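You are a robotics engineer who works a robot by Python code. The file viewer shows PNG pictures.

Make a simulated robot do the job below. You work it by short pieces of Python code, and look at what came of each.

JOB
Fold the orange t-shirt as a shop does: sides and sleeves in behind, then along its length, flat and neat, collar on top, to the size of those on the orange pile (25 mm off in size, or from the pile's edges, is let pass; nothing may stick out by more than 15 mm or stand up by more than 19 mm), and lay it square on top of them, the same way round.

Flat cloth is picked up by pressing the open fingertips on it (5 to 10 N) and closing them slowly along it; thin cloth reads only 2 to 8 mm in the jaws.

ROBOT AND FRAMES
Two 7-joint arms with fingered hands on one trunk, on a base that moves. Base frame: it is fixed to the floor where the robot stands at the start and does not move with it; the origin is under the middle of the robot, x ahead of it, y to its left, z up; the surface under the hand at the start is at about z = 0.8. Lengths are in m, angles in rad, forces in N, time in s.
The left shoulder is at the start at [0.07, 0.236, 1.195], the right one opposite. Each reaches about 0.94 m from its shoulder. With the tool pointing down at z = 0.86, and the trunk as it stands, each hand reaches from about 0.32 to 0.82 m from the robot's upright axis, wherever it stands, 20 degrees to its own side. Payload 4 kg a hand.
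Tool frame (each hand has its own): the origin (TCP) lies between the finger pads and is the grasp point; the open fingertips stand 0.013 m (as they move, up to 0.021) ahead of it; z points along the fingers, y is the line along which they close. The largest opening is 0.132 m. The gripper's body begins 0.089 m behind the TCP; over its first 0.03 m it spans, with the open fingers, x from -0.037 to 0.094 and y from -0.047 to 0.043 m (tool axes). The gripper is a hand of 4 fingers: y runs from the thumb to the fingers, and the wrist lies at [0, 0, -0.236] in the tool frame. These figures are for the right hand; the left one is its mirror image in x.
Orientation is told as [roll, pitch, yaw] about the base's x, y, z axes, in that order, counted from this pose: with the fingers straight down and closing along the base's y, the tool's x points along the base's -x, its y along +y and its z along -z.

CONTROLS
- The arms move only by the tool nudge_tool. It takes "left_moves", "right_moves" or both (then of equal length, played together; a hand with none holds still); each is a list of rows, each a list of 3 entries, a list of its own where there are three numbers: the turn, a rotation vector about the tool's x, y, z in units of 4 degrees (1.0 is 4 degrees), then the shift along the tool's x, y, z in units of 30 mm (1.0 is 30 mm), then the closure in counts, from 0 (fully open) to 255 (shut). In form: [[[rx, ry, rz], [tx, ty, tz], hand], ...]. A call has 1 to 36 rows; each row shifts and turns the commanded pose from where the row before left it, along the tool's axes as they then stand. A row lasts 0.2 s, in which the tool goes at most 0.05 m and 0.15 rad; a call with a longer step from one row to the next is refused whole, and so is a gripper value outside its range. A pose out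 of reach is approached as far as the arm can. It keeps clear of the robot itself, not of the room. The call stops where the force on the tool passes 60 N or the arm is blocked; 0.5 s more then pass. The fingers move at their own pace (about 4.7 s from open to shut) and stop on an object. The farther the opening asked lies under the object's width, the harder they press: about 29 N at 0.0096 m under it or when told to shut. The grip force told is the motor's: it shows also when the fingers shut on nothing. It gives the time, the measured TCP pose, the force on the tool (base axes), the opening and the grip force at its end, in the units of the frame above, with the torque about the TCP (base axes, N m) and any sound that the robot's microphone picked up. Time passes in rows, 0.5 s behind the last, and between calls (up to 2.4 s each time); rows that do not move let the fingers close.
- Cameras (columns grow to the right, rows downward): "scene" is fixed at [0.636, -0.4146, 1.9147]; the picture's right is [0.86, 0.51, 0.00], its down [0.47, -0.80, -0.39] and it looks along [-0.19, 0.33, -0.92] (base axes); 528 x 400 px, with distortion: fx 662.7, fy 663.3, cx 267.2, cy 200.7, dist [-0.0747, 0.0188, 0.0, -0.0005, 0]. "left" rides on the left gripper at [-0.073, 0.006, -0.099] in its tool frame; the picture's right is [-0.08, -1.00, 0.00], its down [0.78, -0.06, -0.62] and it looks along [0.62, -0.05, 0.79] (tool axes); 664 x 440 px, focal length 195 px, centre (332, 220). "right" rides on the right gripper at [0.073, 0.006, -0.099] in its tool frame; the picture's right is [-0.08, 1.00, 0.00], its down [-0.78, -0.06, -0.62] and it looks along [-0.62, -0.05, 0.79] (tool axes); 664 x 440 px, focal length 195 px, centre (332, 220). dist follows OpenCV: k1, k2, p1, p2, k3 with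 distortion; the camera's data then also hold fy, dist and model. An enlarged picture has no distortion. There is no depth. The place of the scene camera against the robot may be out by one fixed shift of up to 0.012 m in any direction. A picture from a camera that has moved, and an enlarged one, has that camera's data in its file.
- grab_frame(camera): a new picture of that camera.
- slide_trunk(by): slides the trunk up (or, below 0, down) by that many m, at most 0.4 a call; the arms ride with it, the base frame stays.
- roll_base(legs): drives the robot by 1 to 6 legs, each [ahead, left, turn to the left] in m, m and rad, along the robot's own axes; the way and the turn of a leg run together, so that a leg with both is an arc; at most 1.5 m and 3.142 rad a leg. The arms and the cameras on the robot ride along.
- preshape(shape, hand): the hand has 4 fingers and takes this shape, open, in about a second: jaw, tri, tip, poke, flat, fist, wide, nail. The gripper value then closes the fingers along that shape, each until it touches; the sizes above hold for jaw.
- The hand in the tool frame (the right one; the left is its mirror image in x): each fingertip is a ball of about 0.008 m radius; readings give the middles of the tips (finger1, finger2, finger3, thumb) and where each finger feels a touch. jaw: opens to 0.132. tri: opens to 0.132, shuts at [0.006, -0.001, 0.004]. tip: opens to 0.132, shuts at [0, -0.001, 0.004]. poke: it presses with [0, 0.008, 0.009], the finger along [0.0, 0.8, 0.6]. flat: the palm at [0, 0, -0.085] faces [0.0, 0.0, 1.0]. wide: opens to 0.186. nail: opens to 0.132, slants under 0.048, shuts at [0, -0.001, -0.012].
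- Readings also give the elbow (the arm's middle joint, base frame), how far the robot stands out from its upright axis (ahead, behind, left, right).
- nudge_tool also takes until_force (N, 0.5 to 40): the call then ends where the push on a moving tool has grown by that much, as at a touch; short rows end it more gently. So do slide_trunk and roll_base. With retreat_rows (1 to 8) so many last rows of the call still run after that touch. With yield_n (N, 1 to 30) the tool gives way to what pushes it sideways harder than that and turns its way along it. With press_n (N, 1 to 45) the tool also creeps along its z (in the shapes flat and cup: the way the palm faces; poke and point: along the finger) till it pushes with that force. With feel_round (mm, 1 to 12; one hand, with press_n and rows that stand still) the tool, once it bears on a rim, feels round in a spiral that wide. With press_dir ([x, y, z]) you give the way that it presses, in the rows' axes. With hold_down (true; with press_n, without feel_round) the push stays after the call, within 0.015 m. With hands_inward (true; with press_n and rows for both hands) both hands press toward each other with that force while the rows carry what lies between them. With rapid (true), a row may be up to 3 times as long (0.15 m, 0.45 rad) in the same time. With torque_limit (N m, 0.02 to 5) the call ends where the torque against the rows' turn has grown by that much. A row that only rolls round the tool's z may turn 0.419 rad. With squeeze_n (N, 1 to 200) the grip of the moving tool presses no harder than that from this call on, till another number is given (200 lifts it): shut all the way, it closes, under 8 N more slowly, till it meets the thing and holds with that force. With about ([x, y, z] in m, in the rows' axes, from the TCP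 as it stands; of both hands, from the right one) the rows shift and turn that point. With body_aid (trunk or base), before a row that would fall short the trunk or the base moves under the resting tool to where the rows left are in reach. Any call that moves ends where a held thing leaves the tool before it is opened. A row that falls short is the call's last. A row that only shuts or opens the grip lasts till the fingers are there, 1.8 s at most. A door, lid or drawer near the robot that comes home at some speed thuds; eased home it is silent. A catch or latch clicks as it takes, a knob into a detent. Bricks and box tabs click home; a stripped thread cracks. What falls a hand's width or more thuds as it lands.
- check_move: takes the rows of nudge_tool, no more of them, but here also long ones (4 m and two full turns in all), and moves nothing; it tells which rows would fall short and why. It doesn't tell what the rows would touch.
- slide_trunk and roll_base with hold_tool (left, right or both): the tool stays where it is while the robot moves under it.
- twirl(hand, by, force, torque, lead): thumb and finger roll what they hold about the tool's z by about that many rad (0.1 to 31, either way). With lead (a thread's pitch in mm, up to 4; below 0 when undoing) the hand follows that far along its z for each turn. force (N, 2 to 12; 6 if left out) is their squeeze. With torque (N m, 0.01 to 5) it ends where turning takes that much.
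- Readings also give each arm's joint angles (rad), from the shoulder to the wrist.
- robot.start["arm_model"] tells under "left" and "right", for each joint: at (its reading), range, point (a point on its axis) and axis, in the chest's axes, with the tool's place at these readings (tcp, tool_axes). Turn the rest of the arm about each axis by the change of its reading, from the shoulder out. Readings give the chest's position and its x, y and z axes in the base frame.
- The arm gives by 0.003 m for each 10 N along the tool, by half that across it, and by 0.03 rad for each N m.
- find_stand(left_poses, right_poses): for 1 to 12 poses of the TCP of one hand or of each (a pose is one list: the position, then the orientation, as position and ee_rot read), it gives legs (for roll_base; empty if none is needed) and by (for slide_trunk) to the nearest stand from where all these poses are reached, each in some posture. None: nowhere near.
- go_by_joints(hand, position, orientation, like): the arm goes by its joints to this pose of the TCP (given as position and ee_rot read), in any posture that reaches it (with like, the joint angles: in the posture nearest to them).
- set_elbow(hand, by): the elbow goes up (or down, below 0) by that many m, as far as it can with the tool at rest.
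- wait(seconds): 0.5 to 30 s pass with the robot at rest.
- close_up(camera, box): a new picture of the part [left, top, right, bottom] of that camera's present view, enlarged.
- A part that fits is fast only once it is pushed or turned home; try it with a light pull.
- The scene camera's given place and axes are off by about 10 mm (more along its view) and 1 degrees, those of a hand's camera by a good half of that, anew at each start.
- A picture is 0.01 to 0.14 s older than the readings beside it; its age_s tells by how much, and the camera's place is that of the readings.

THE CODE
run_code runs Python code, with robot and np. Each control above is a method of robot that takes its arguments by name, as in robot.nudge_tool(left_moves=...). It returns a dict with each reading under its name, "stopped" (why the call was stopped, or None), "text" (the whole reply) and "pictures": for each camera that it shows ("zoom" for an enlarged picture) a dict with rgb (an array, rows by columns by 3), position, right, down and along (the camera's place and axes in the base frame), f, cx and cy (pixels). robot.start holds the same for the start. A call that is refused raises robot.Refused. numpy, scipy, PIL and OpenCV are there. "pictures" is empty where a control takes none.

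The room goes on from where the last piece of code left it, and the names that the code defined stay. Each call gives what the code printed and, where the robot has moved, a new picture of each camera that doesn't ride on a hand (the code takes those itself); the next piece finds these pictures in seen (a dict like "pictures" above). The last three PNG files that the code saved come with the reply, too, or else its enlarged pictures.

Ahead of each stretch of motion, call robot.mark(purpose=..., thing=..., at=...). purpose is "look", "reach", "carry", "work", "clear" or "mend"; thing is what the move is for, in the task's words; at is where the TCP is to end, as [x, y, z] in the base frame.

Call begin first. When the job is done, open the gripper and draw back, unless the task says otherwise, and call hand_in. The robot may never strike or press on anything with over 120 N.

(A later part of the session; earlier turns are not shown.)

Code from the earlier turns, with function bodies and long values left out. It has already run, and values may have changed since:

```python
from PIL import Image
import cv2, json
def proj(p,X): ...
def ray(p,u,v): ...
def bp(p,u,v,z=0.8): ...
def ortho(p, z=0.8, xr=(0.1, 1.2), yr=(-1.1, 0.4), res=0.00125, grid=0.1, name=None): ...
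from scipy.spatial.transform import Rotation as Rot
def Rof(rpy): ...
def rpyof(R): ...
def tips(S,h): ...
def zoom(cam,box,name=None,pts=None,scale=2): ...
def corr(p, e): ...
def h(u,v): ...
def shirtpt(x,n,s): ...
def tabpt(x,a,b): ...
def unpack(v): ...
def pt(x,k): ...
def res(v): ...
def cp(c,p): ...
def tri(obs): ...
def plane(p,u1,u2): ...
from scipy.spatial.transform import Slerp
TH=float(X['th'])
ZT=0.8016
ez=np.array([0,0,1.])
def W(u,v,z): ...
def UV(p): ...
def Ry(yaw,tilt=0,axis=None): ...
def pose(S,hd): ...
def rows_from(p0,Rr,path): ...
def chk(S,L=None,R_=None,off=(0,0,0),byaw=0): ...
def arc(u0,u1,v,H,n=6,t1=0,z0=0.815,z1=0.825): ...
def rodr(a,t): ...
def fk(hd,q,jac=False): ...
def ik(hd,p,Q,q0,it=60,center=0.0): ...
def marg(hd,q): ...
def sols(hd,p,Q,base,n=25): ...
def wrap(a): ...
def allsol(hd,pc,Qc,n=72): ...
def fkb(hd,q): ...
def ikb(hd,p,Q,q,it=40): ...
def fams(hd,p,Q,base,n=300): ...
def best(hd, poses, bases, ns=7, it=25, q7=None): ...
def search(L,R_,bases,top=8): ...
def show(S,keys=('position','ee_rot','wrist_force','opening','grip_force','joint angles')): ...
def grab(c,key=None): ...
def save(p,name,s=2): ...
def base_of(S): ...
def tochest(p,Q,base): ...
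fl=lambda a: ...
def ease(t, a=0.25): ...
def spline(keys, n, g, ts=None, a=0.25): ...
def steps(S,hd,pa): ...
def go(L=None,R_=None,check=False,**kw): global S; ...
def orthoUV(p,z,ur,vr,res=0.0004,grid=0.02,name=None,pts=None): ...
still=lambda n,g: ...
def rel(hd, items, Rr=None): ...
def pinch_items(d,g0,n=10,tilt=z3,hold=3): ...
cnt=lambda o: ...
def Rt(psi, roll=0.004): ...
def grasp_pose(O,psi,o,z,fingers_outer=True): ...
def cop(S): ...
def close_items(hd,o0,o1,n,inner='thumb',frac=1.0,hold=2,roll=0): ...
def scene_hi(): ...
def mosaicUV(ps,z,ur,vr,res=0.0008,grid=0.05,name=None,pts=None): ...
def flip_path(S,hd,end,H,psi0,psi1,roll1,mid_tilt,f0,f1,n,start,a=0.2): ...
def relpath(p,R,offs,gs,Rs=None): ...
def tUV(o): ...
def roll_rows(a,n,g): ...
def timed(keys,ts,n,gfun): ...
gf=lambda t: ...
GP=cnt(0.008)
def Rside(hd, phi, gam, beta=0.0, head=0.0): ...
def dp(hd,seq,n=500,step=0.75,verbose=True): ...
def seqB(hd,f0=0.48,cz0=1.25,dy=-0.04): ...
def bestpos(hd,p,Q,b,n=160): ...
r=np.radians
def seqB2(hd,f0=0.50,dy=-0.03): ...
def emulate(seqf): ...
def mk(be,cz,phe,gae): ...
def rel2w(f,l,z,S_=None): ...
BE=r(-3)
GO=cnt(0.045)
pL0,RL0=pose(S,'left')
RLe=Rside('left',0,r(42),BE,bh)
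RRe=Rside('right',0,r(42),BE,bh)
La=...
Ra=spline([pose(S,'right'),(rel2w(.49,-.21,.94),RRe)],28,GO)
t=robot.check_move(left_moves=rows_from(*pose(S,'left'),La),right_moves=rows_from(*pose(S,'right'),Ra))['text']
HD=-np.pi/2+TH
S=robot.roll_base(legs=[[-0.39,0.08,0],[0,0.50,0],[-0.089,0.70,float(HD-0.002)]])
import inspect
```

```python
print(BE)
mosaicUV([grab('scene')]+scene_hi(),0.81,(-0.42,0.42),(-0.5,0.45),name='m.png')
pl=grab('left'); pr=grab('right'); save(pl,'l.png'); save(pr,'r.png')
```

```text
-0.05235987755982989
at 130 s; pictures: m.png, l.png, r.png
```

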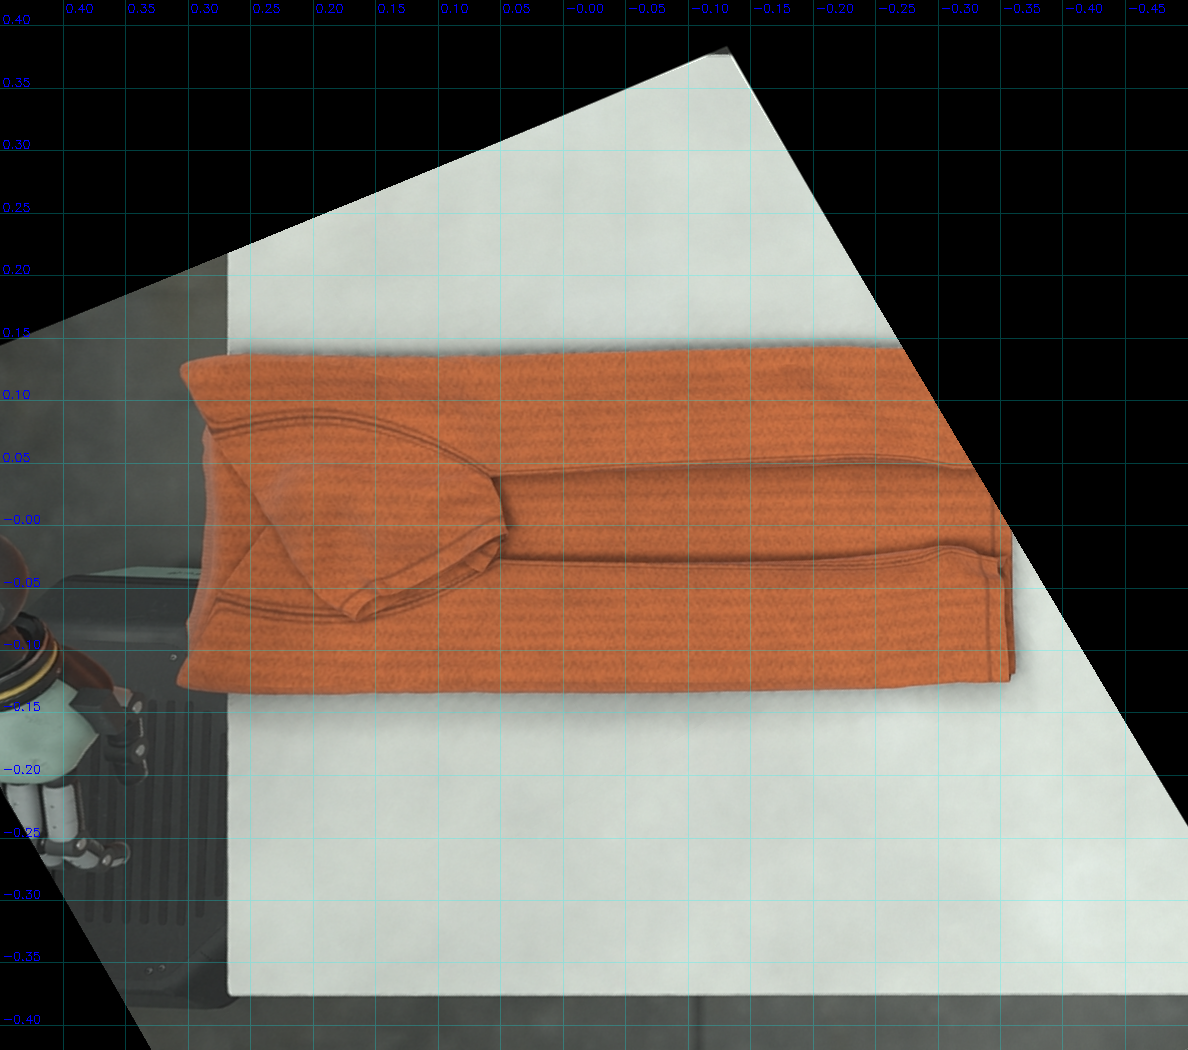

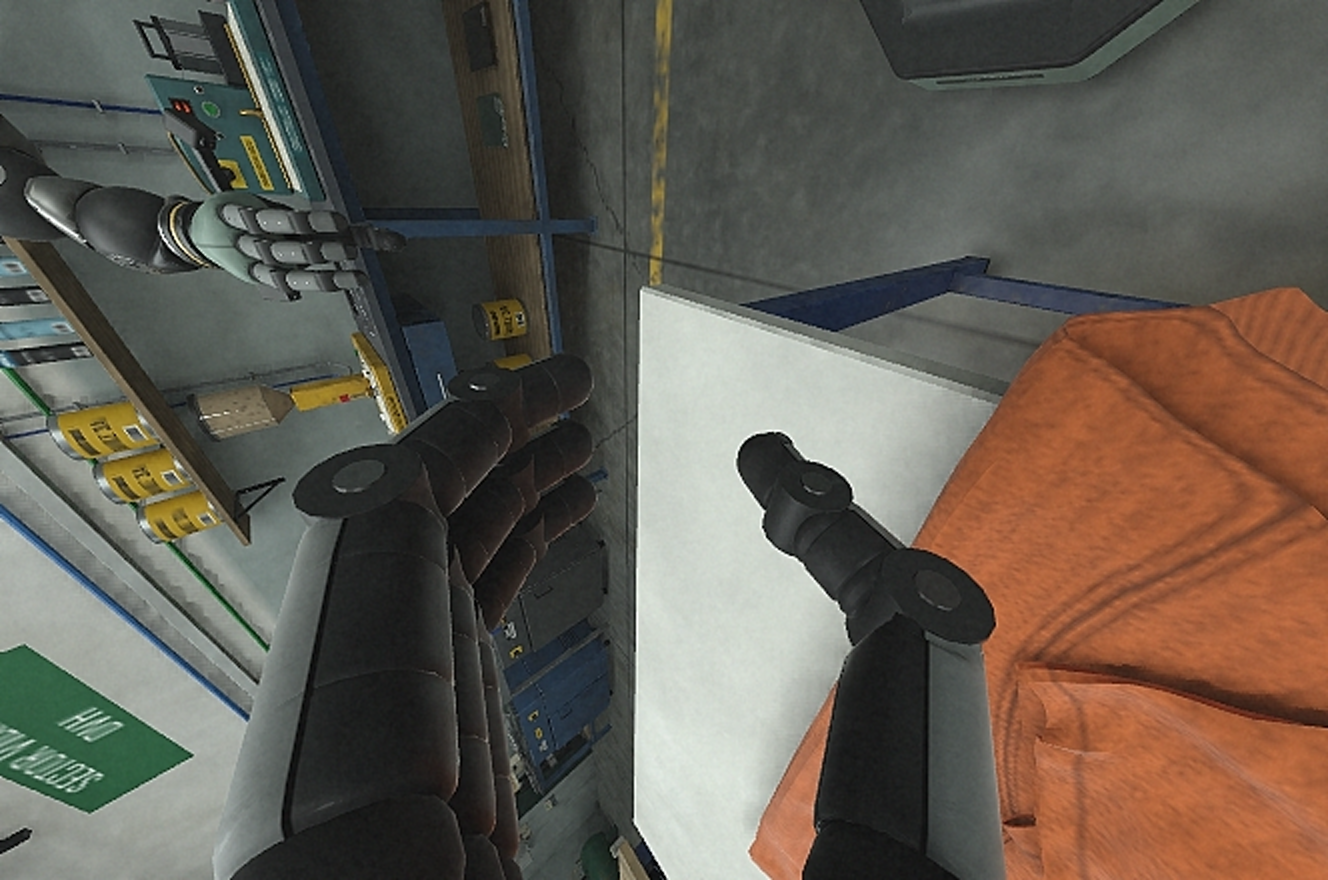

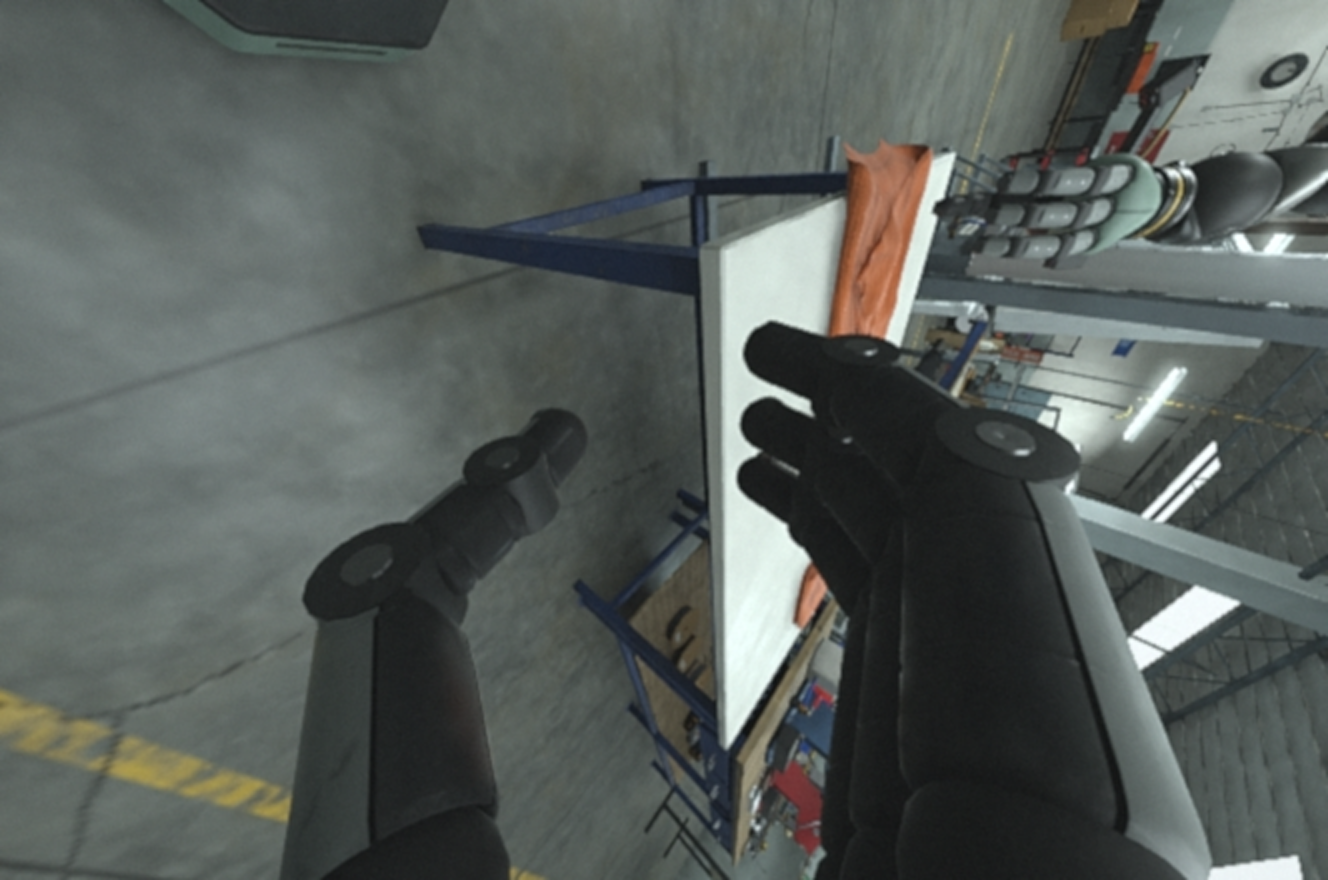

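```python
def leg_to(b0,b1):
    d=np.array(b1[:2])-np.array(b0[:2]); th=b1[2]-b0[2]; c,s=np.cos(b0[2]),np.sin(b0[2])
    loc=np.array([c*d[0]+s*d[1],-s*d[0]+c*d[1]])
    if abs(th)<1e-6: return [float(loc[0]),float(loc[1]),0.0]
    A=np.array([[np.sin(th),-(1-np.cos(th))],[1-np.cos(th),np.sin(th)]])/th
    v=np.linalg.solve(A,loc); return [float(v[0]),float(v[1]),float(th)]
tb=W(0.002,0.79,0); lg=leg_to(S['robot x, y, heading'],[tb[0],tb[1],HD]); print(lg)
robot.mark(purpose='reach',thing='shoulders of the orange t-shirt',at=fl(W(0.21,0.30,0.935)))
S=robot.roll_base(legs=[lg]); show(S); print(S['robot x, y, heading'],S.get('cut short'))
for hd in('left','right'): print(hd,UV(pose(S,hd)[0]))
pl=grab('left','e_l'); pr=grab('right','e_r'); save(pl,'l.png'); save(pr,'r.png')
```

```text
[-0.02703825557915129, 0.38605797642737677, 0.030314018705848822]
t 132.9 stopped None base [0.5791, 0.7894, -1.593] chest [0.5731, 0.7867, 1.2649]
  left uv [0.21   0.3024 0.935 ] {'position': [0.7749, 0.2962, 0.935], 'ee_rot': [0.834, -0.035, 1.501], 'wrist_force': [0.0, 0.5, -0.3], 'opening': 0.0438, 'grip_force': 0.1, 'joint angles': [1.403, 1.166, -1.672, 1.751, -0.878, 0.611, 0.668]}
  right uv [-0.2116  0.2998  0.9404] {'position': [0.3534, 0.3058, 0.9404], 'ee_rot': [0.839, 0.035, -1.56], 'wrist_force': [0.2, -1.0, 0.2], 'opening': 0.0461, 'grip_force': 0.0, 'joint angles': [1.557, 1.155, -1.862, 1.778, -0.773, 0.628, 0.74]}
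[0.5791, 0.7894, -1.593] None
left [0.21   0.3024 0.935 ]
right [-0.2116  0.2998  0.9404]
at 133 s; pictures: scene, l.png, r.png
```

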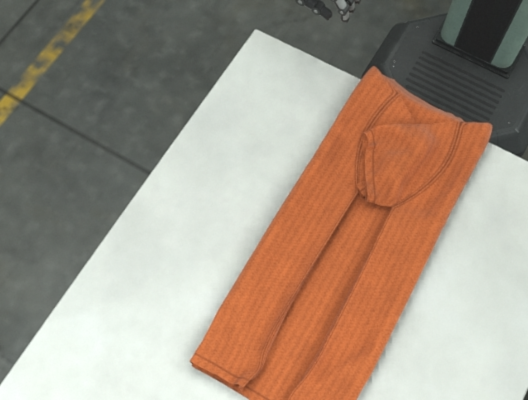

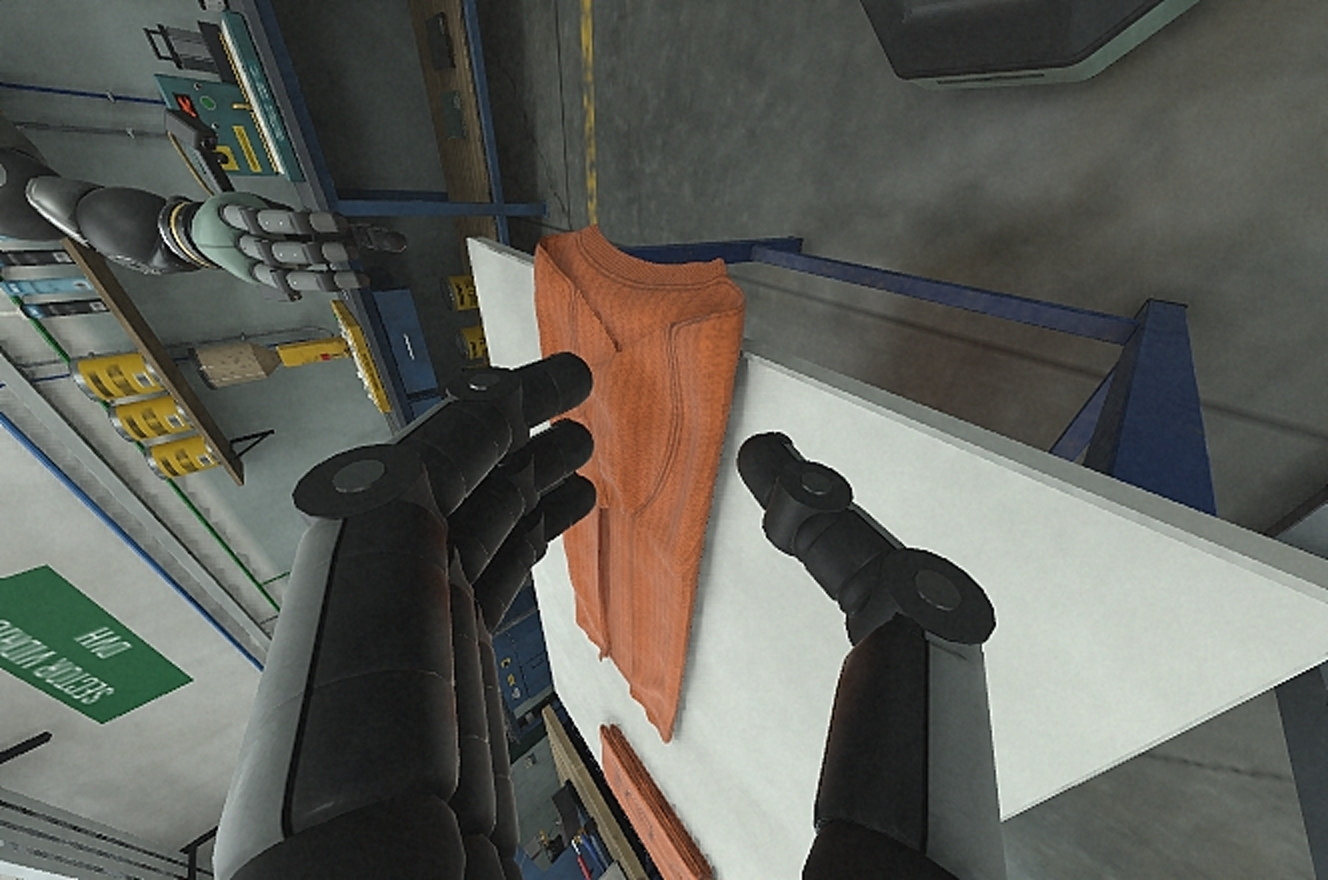

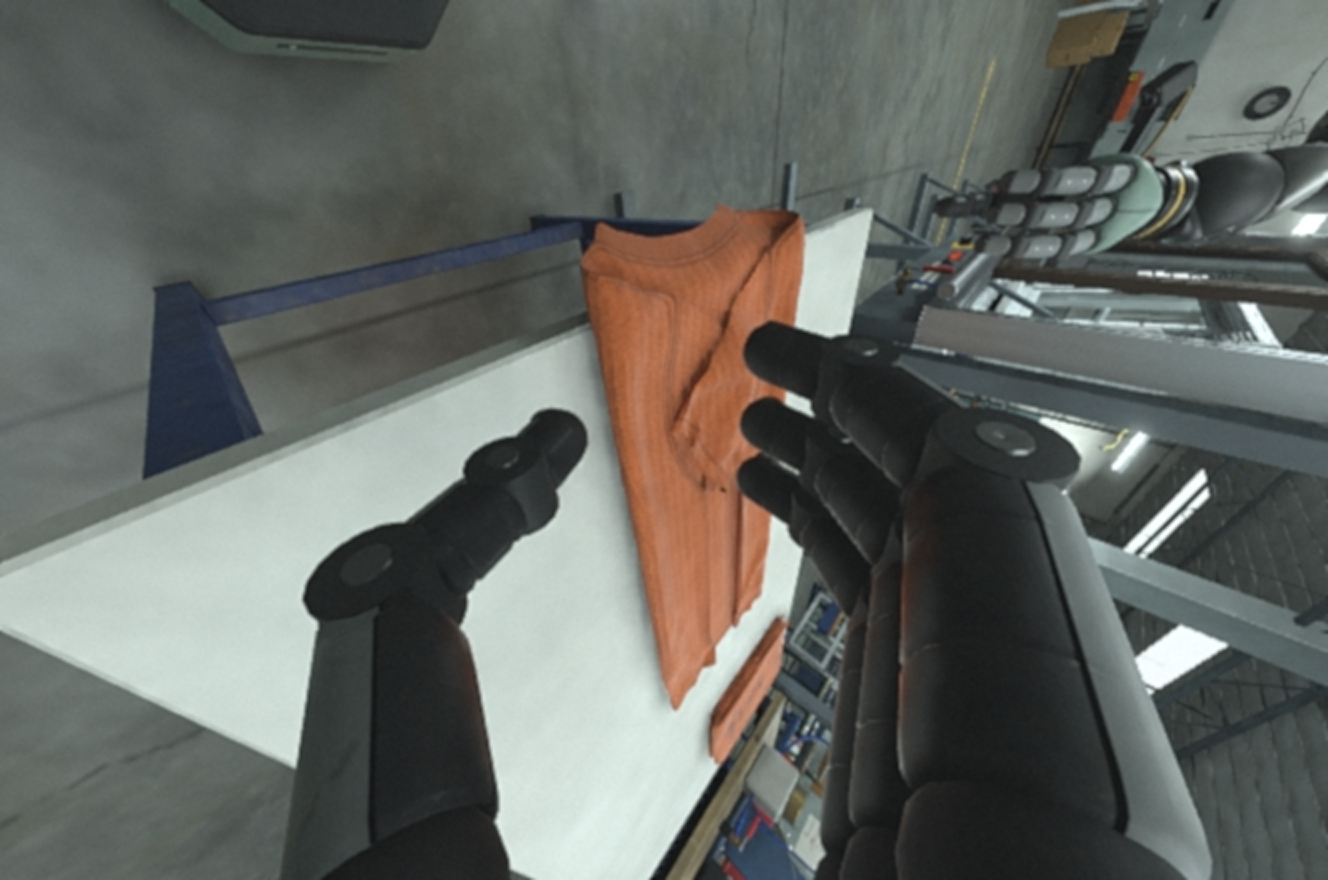

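```python
zl=cp('left',zoom('left',[250,95,400,195],'zl.png')); zr=cp('right',zoom('right',[270,85,420,185],'zr.png')); zs=cp('scene',zoom('scene',[345,50,505,171],'zs.png'))
print(zl['rgb'].shape,zs['rgb'].shape)
```

```text
(440, 664, 3) (399, 528, 3)
at 133 s; pictures: zl.png, zr.png, zs.png
```

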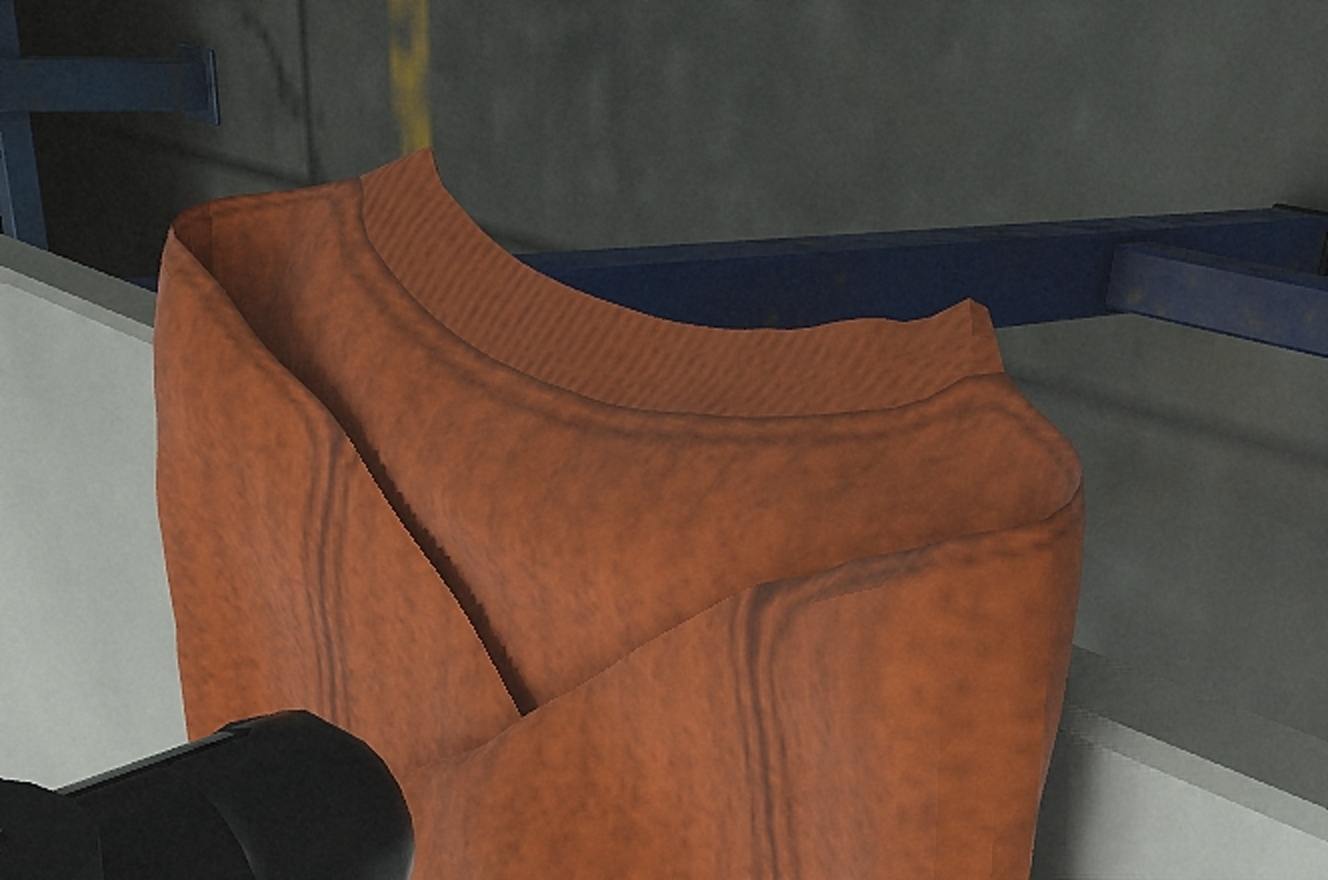

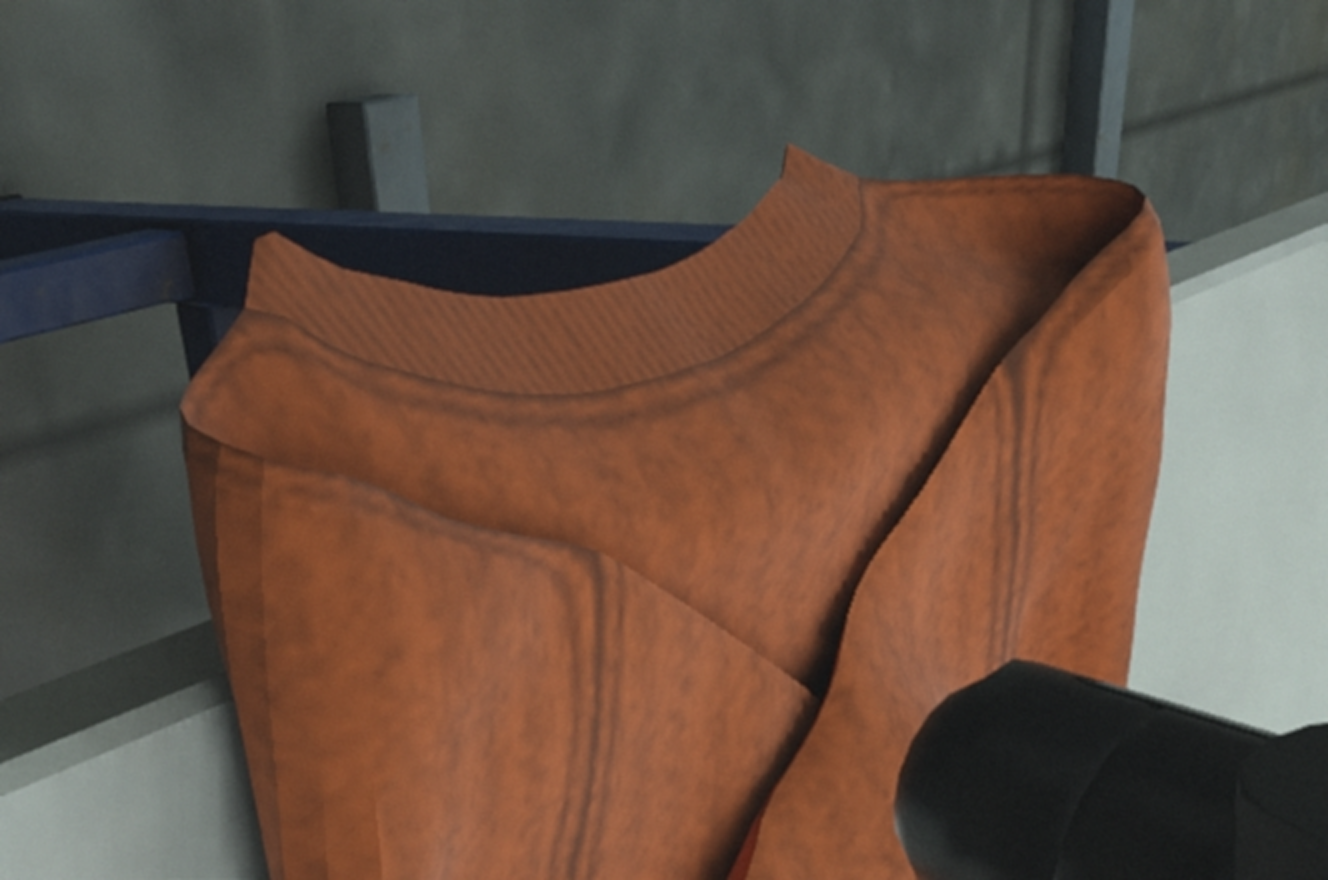

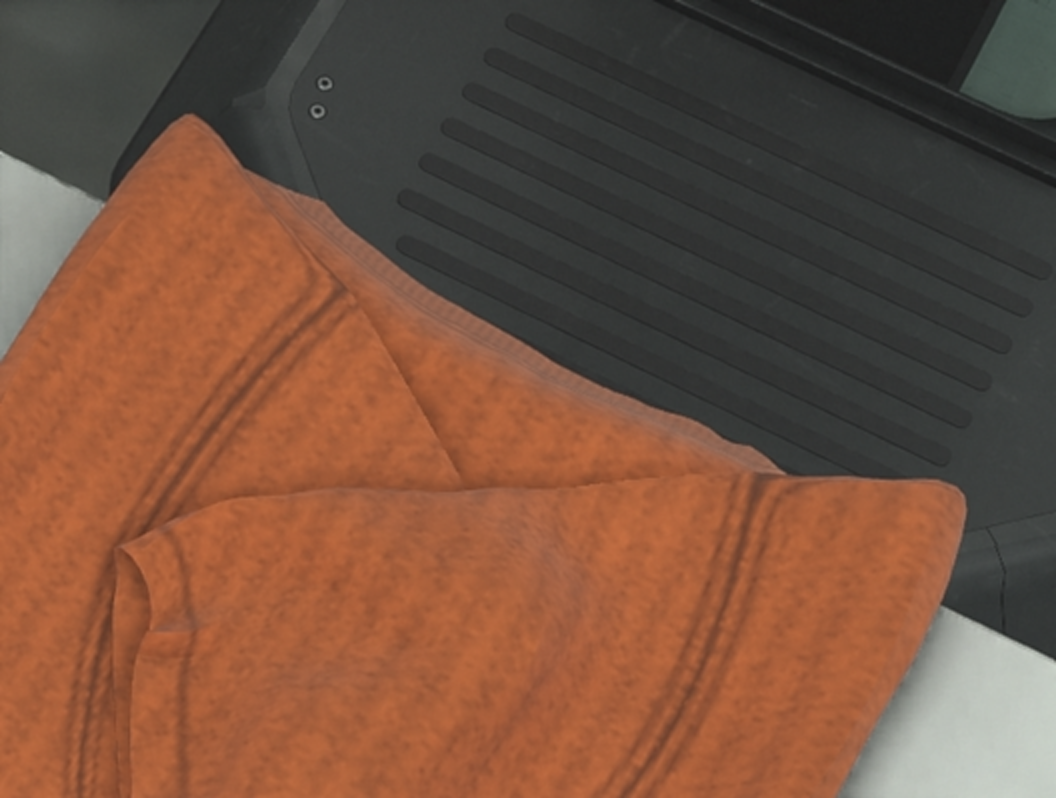

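```python
F={'nearcorner':[(zl,(172,225)),(zr,(183,410)),(zs,(190,114))],
'farcorner':[(zl,(1082,475)),(zr,(1145,197)),(zs,(960,488))],
'near collar tip':[(zl,(430,148)),(zr,(272,232))],
'far collar tip':[(zl,(970,298)),(zr,(790,146))],
'near collar base':[(zl,(360,178)),(zr,(246,310))],
'far collar base':[(zl,(1003,372)),(zr,(860,180))],
'near seam':[(zl,(340,428)),(zr,(608,556)),(zs,(340,283))],
'far seam':[(zl,(750,588)),(zr,(1003,362)),(zs,(752,473))],
'cross':[(zl,(525,715)),(zr,(818,698)),(zs,(462,487))]}
for k,o in F.items():
    print(k,tUV([(p,h(*q)) for p,q in o]), tUV([(p,h(*q)) for p,q in o[:2]])[0])
# table edge
for p,qs in((zl,[(0,268),(150,342),(1075,705),(1328,843)]),(zr,[(0,795),(225,675),(1175,303),(1328,228)]),(zs,[(0,152),(105,203),(942,607),(1056,660)])):
    print([np.round(UV(bp(p,*h(*q),ZT))[:2],4) for q in qs])
```

```text
nearcorner (array([-0.1281,  0.3134,  0.8003]), [array([ -0.1, -18. ]), array([10.9, 23.4]), array([-1.2,  2. ])]) [-0.1281  0.3127  0.7996]
farcorner (array([0.1308, 0.3117, 0.8042]), [array([-14.6,   8.8]), array([-8.1, -3.9]), array([7.2, 1. ])]) [0.1352 0.3124 0.8052]
near collar tip (array([-0.0793,  0.3298,  0.7629]), [array([ 0.6, -7.8]), array([ 2.7, 10.4])]) [-0.0793  0.3298  0.7629]
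far collar tip (array([0.0712, 0.3248, 0.7554]), [array([ 1.6, -6.9]), array([0.8, 5.7])]) [0.0712 0.3248 0.7554]
near collar base (array([-0.094 ,  0.3219,  0.7717]), [array([ 0.6, -6.5]), array([2.7, 9. ])]) [-0.094   0.3219  0.7717]
far collar base (array([0.0867, 0.3167, 0.7631]), [array([ 1.8, -6.6]), array([0.8, 5.3])]) [0.0867 0.3167 0.7631]
near seam (array([-0.0567,  0.28  ,  0.8066]), [array([-7. , -4.2]), array([-7.5,  5.7]), array([5.7, 3.2])]) [-0.0518  0.2799  0.806 ]
far seam (array([0.0743, 0.2843, 0.8067]), [array([-1.3, -5.9]), array([-3.2,  7.7]), array([ 4. , -0.6])]) [0.0766 0.285  0.8074]
cross (array([0.0056, 0.2361, 0.8058]), [array([-9.5, -0.9]), array([-8.1,  0.8]), array([6.6, 3.7])]) [0.0107 0.2361 0.8055]
[array([-0.2302,  0.2803]), array([-0.1452,  0.2779]), array([0.1392, 0.2832]), array([0.1826, 0.279 ])]
[array([-0.1724,  0.2805]), array([-0.1326,  0.2843]), array([0.1667, 0.2826]), array([0.2558, 0.286 ])]
[array([-0.1717,  0.273 ]), array([-0.1355,  0.2729]), array([0.1382, 0.273 ]), array([0.1734, 0.2737])]
at 133 s; pictures: none, as the robot has not moved
```

```python
def sidepath(hd,keys,n,g,head=HD,**kw):
    p0,R0=pose(S,hd)
    return spline([(p0,R0)]+[(p,Rside(hd,r(ph),r(ga),BE,head)) for p,ph,ga in keys],n,g,**kw)
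L=sidepath('left',[(W(0.188,0.303,0.85),0,36),(W(0.163,0.303,0.806),0,32)],9,cnt(0.045))
R_=sidepath('right',[(W(-0.186,0.303,0.85),0,36),(W(-0.159,0.303,0.806),0,32)],9,cnt(0.045))
go(L,R_,check=True)
robot.mark(purpose='reach',thing='shoulders of the orange t-shirt',at=fl(L[-1][0]))
go(L,R_)
pl=grab('left','f_l'); pr=grab('right','f_r'); save(pl,'l.png'); save(pr,'r.png')
zs=cp('scene',zoom('scene',[320,20,528,178],'zs.png'))
```

```text
[(np.float64(0.021), np.float64(0.028)), (np.float64(0.022), np.float64(0.029))]
every row is in reach
t 135.9 stopped None base [0.5796, 0.7894, -1.593] chest [0.5757, 0.7862, 1.2642]
  left uv [0.1644 0.3026 0.8058] {'position': [0.7293, 0.2977, 0.8058], 'ee_rot': [1.012, -0.026, 1.494], 'wrist_force': [0.1, 0.2, -0.3], 'opening': 0.0438, 'grip_force': 0.0, 'joint angles': [1.07, 0.965, -1.688, 1.473, -0.571, 0.7, 0.539]}
  right uv [-0.158   0.3026  0.8067] {'position': [0.407, 0.307, 0.8067], 'ee_rot': [1.007, 0.026, -1.554], 'wrist_force': [0.4, -1.0, 0.2], 'opening': 0.0461, 'grip_force': 0.0, 'joint angles': [1.192, 0.953, -1.89, 1.517, -0.396, 0.693, 0.658]}
  extra {"left joints allow a turn about the tool's z of": [4.014, -2.793], "right joints allow a turn about the tool's z of": [2.618, -4.014]}
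at 136 s; pictures: scene, l.png, r.png, zs.png
```

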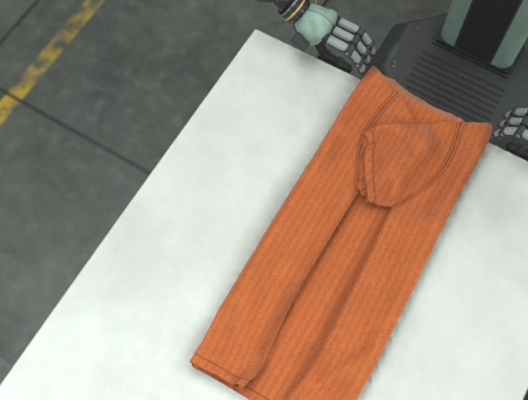

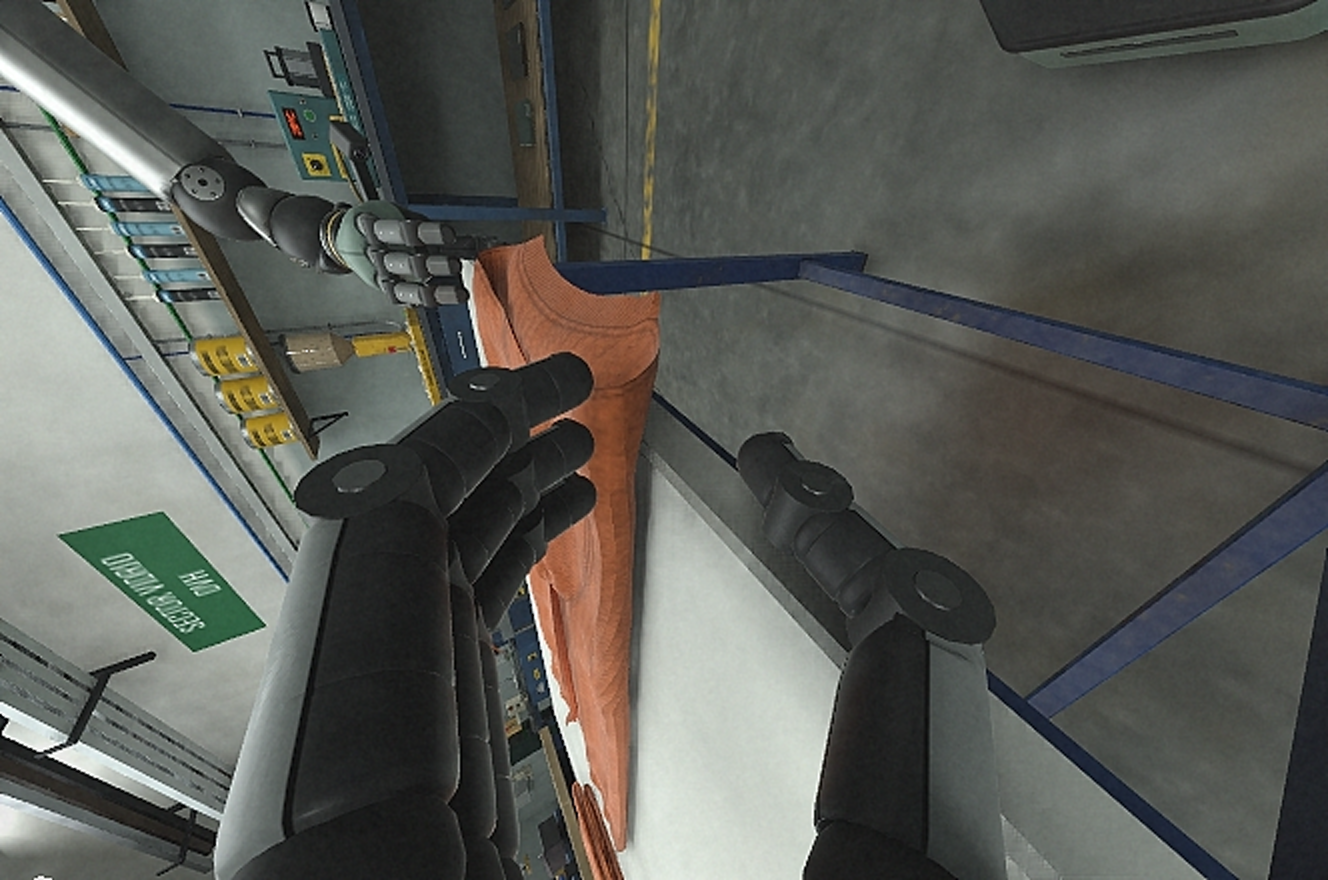

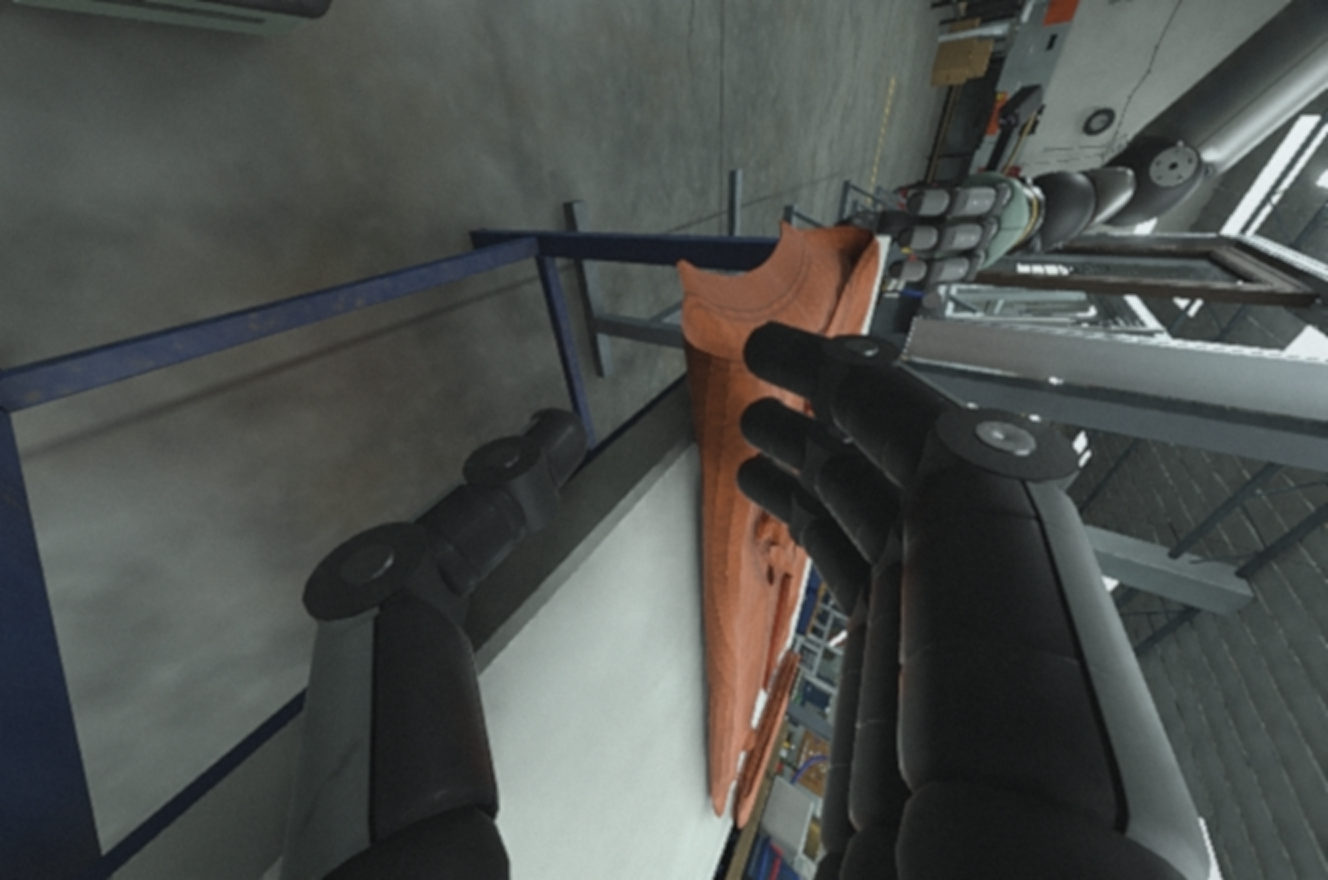

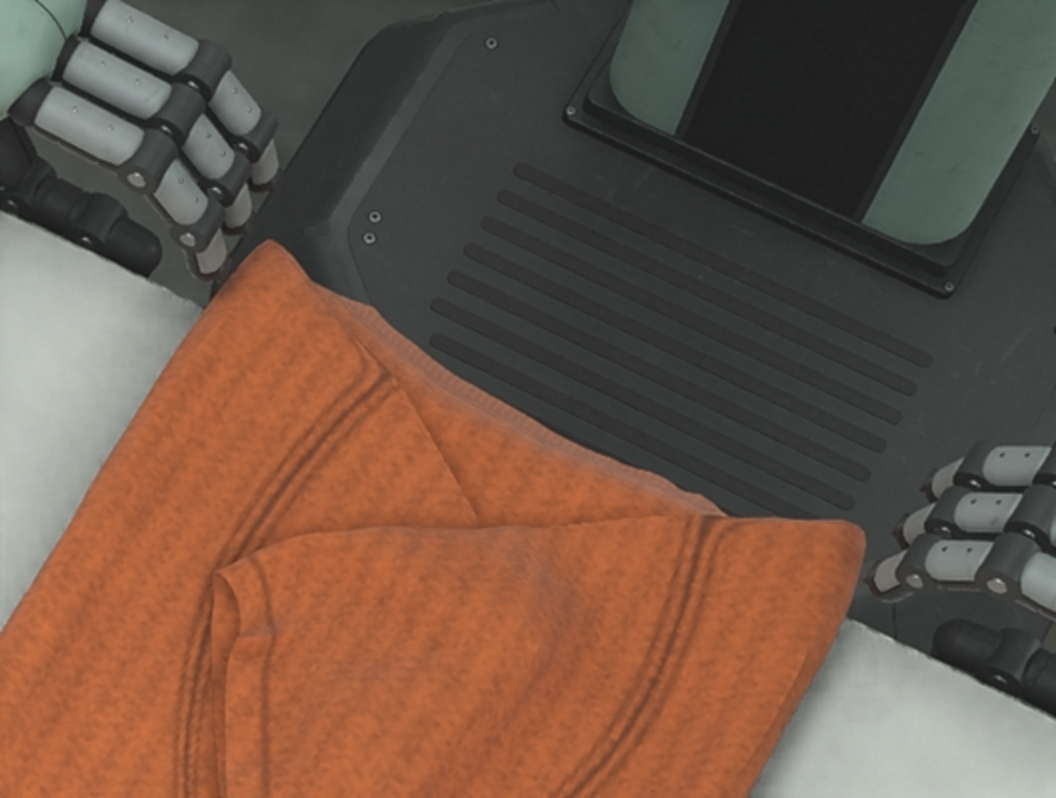

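```python
zl2=cp('left',zoom('left',[270,130,420,230+30],'zl.png',pts=tips(S,'left'))); zr2=cp('right',zoom('right',[260,120,410,250],'zr.png',pts=tips(S,'right')))
im=cv2.resize(zs['rgb'],None,fx=2,fy=2,interpolation=cv2.INTER_CUBIC)
for hd in('left','right'):
    print(np.round([UV(t) for t in tips(S,hd)],4))
    uv,z=proj(zs,tips(S,hd))
    for (u,v),zz in zip(uv,z): cv2.circle(im,(int((u+.5)*2),int((v+.5)*2)),int(zs['f']*0.008/zz*2),(0,255,0),1)
Image.fromarray(im).save('zs.png')
```

```text
[[0.1447 0.3258 0.8288]
 [0.1429 0.3026 0.8282]
 [0.1422 0.2801 0.8284]
 [0.178  0.3028 0.7768]]
[[-0.1373  0.3257  0.8304]
 [-0.1378  0.3029  0.8296]
 [-0.1367  0.2794  0.8289]
 [-0.1713  0.3028  0.7784]]
at 136 s; pictures: zl.png, zr.png, zs.png
```

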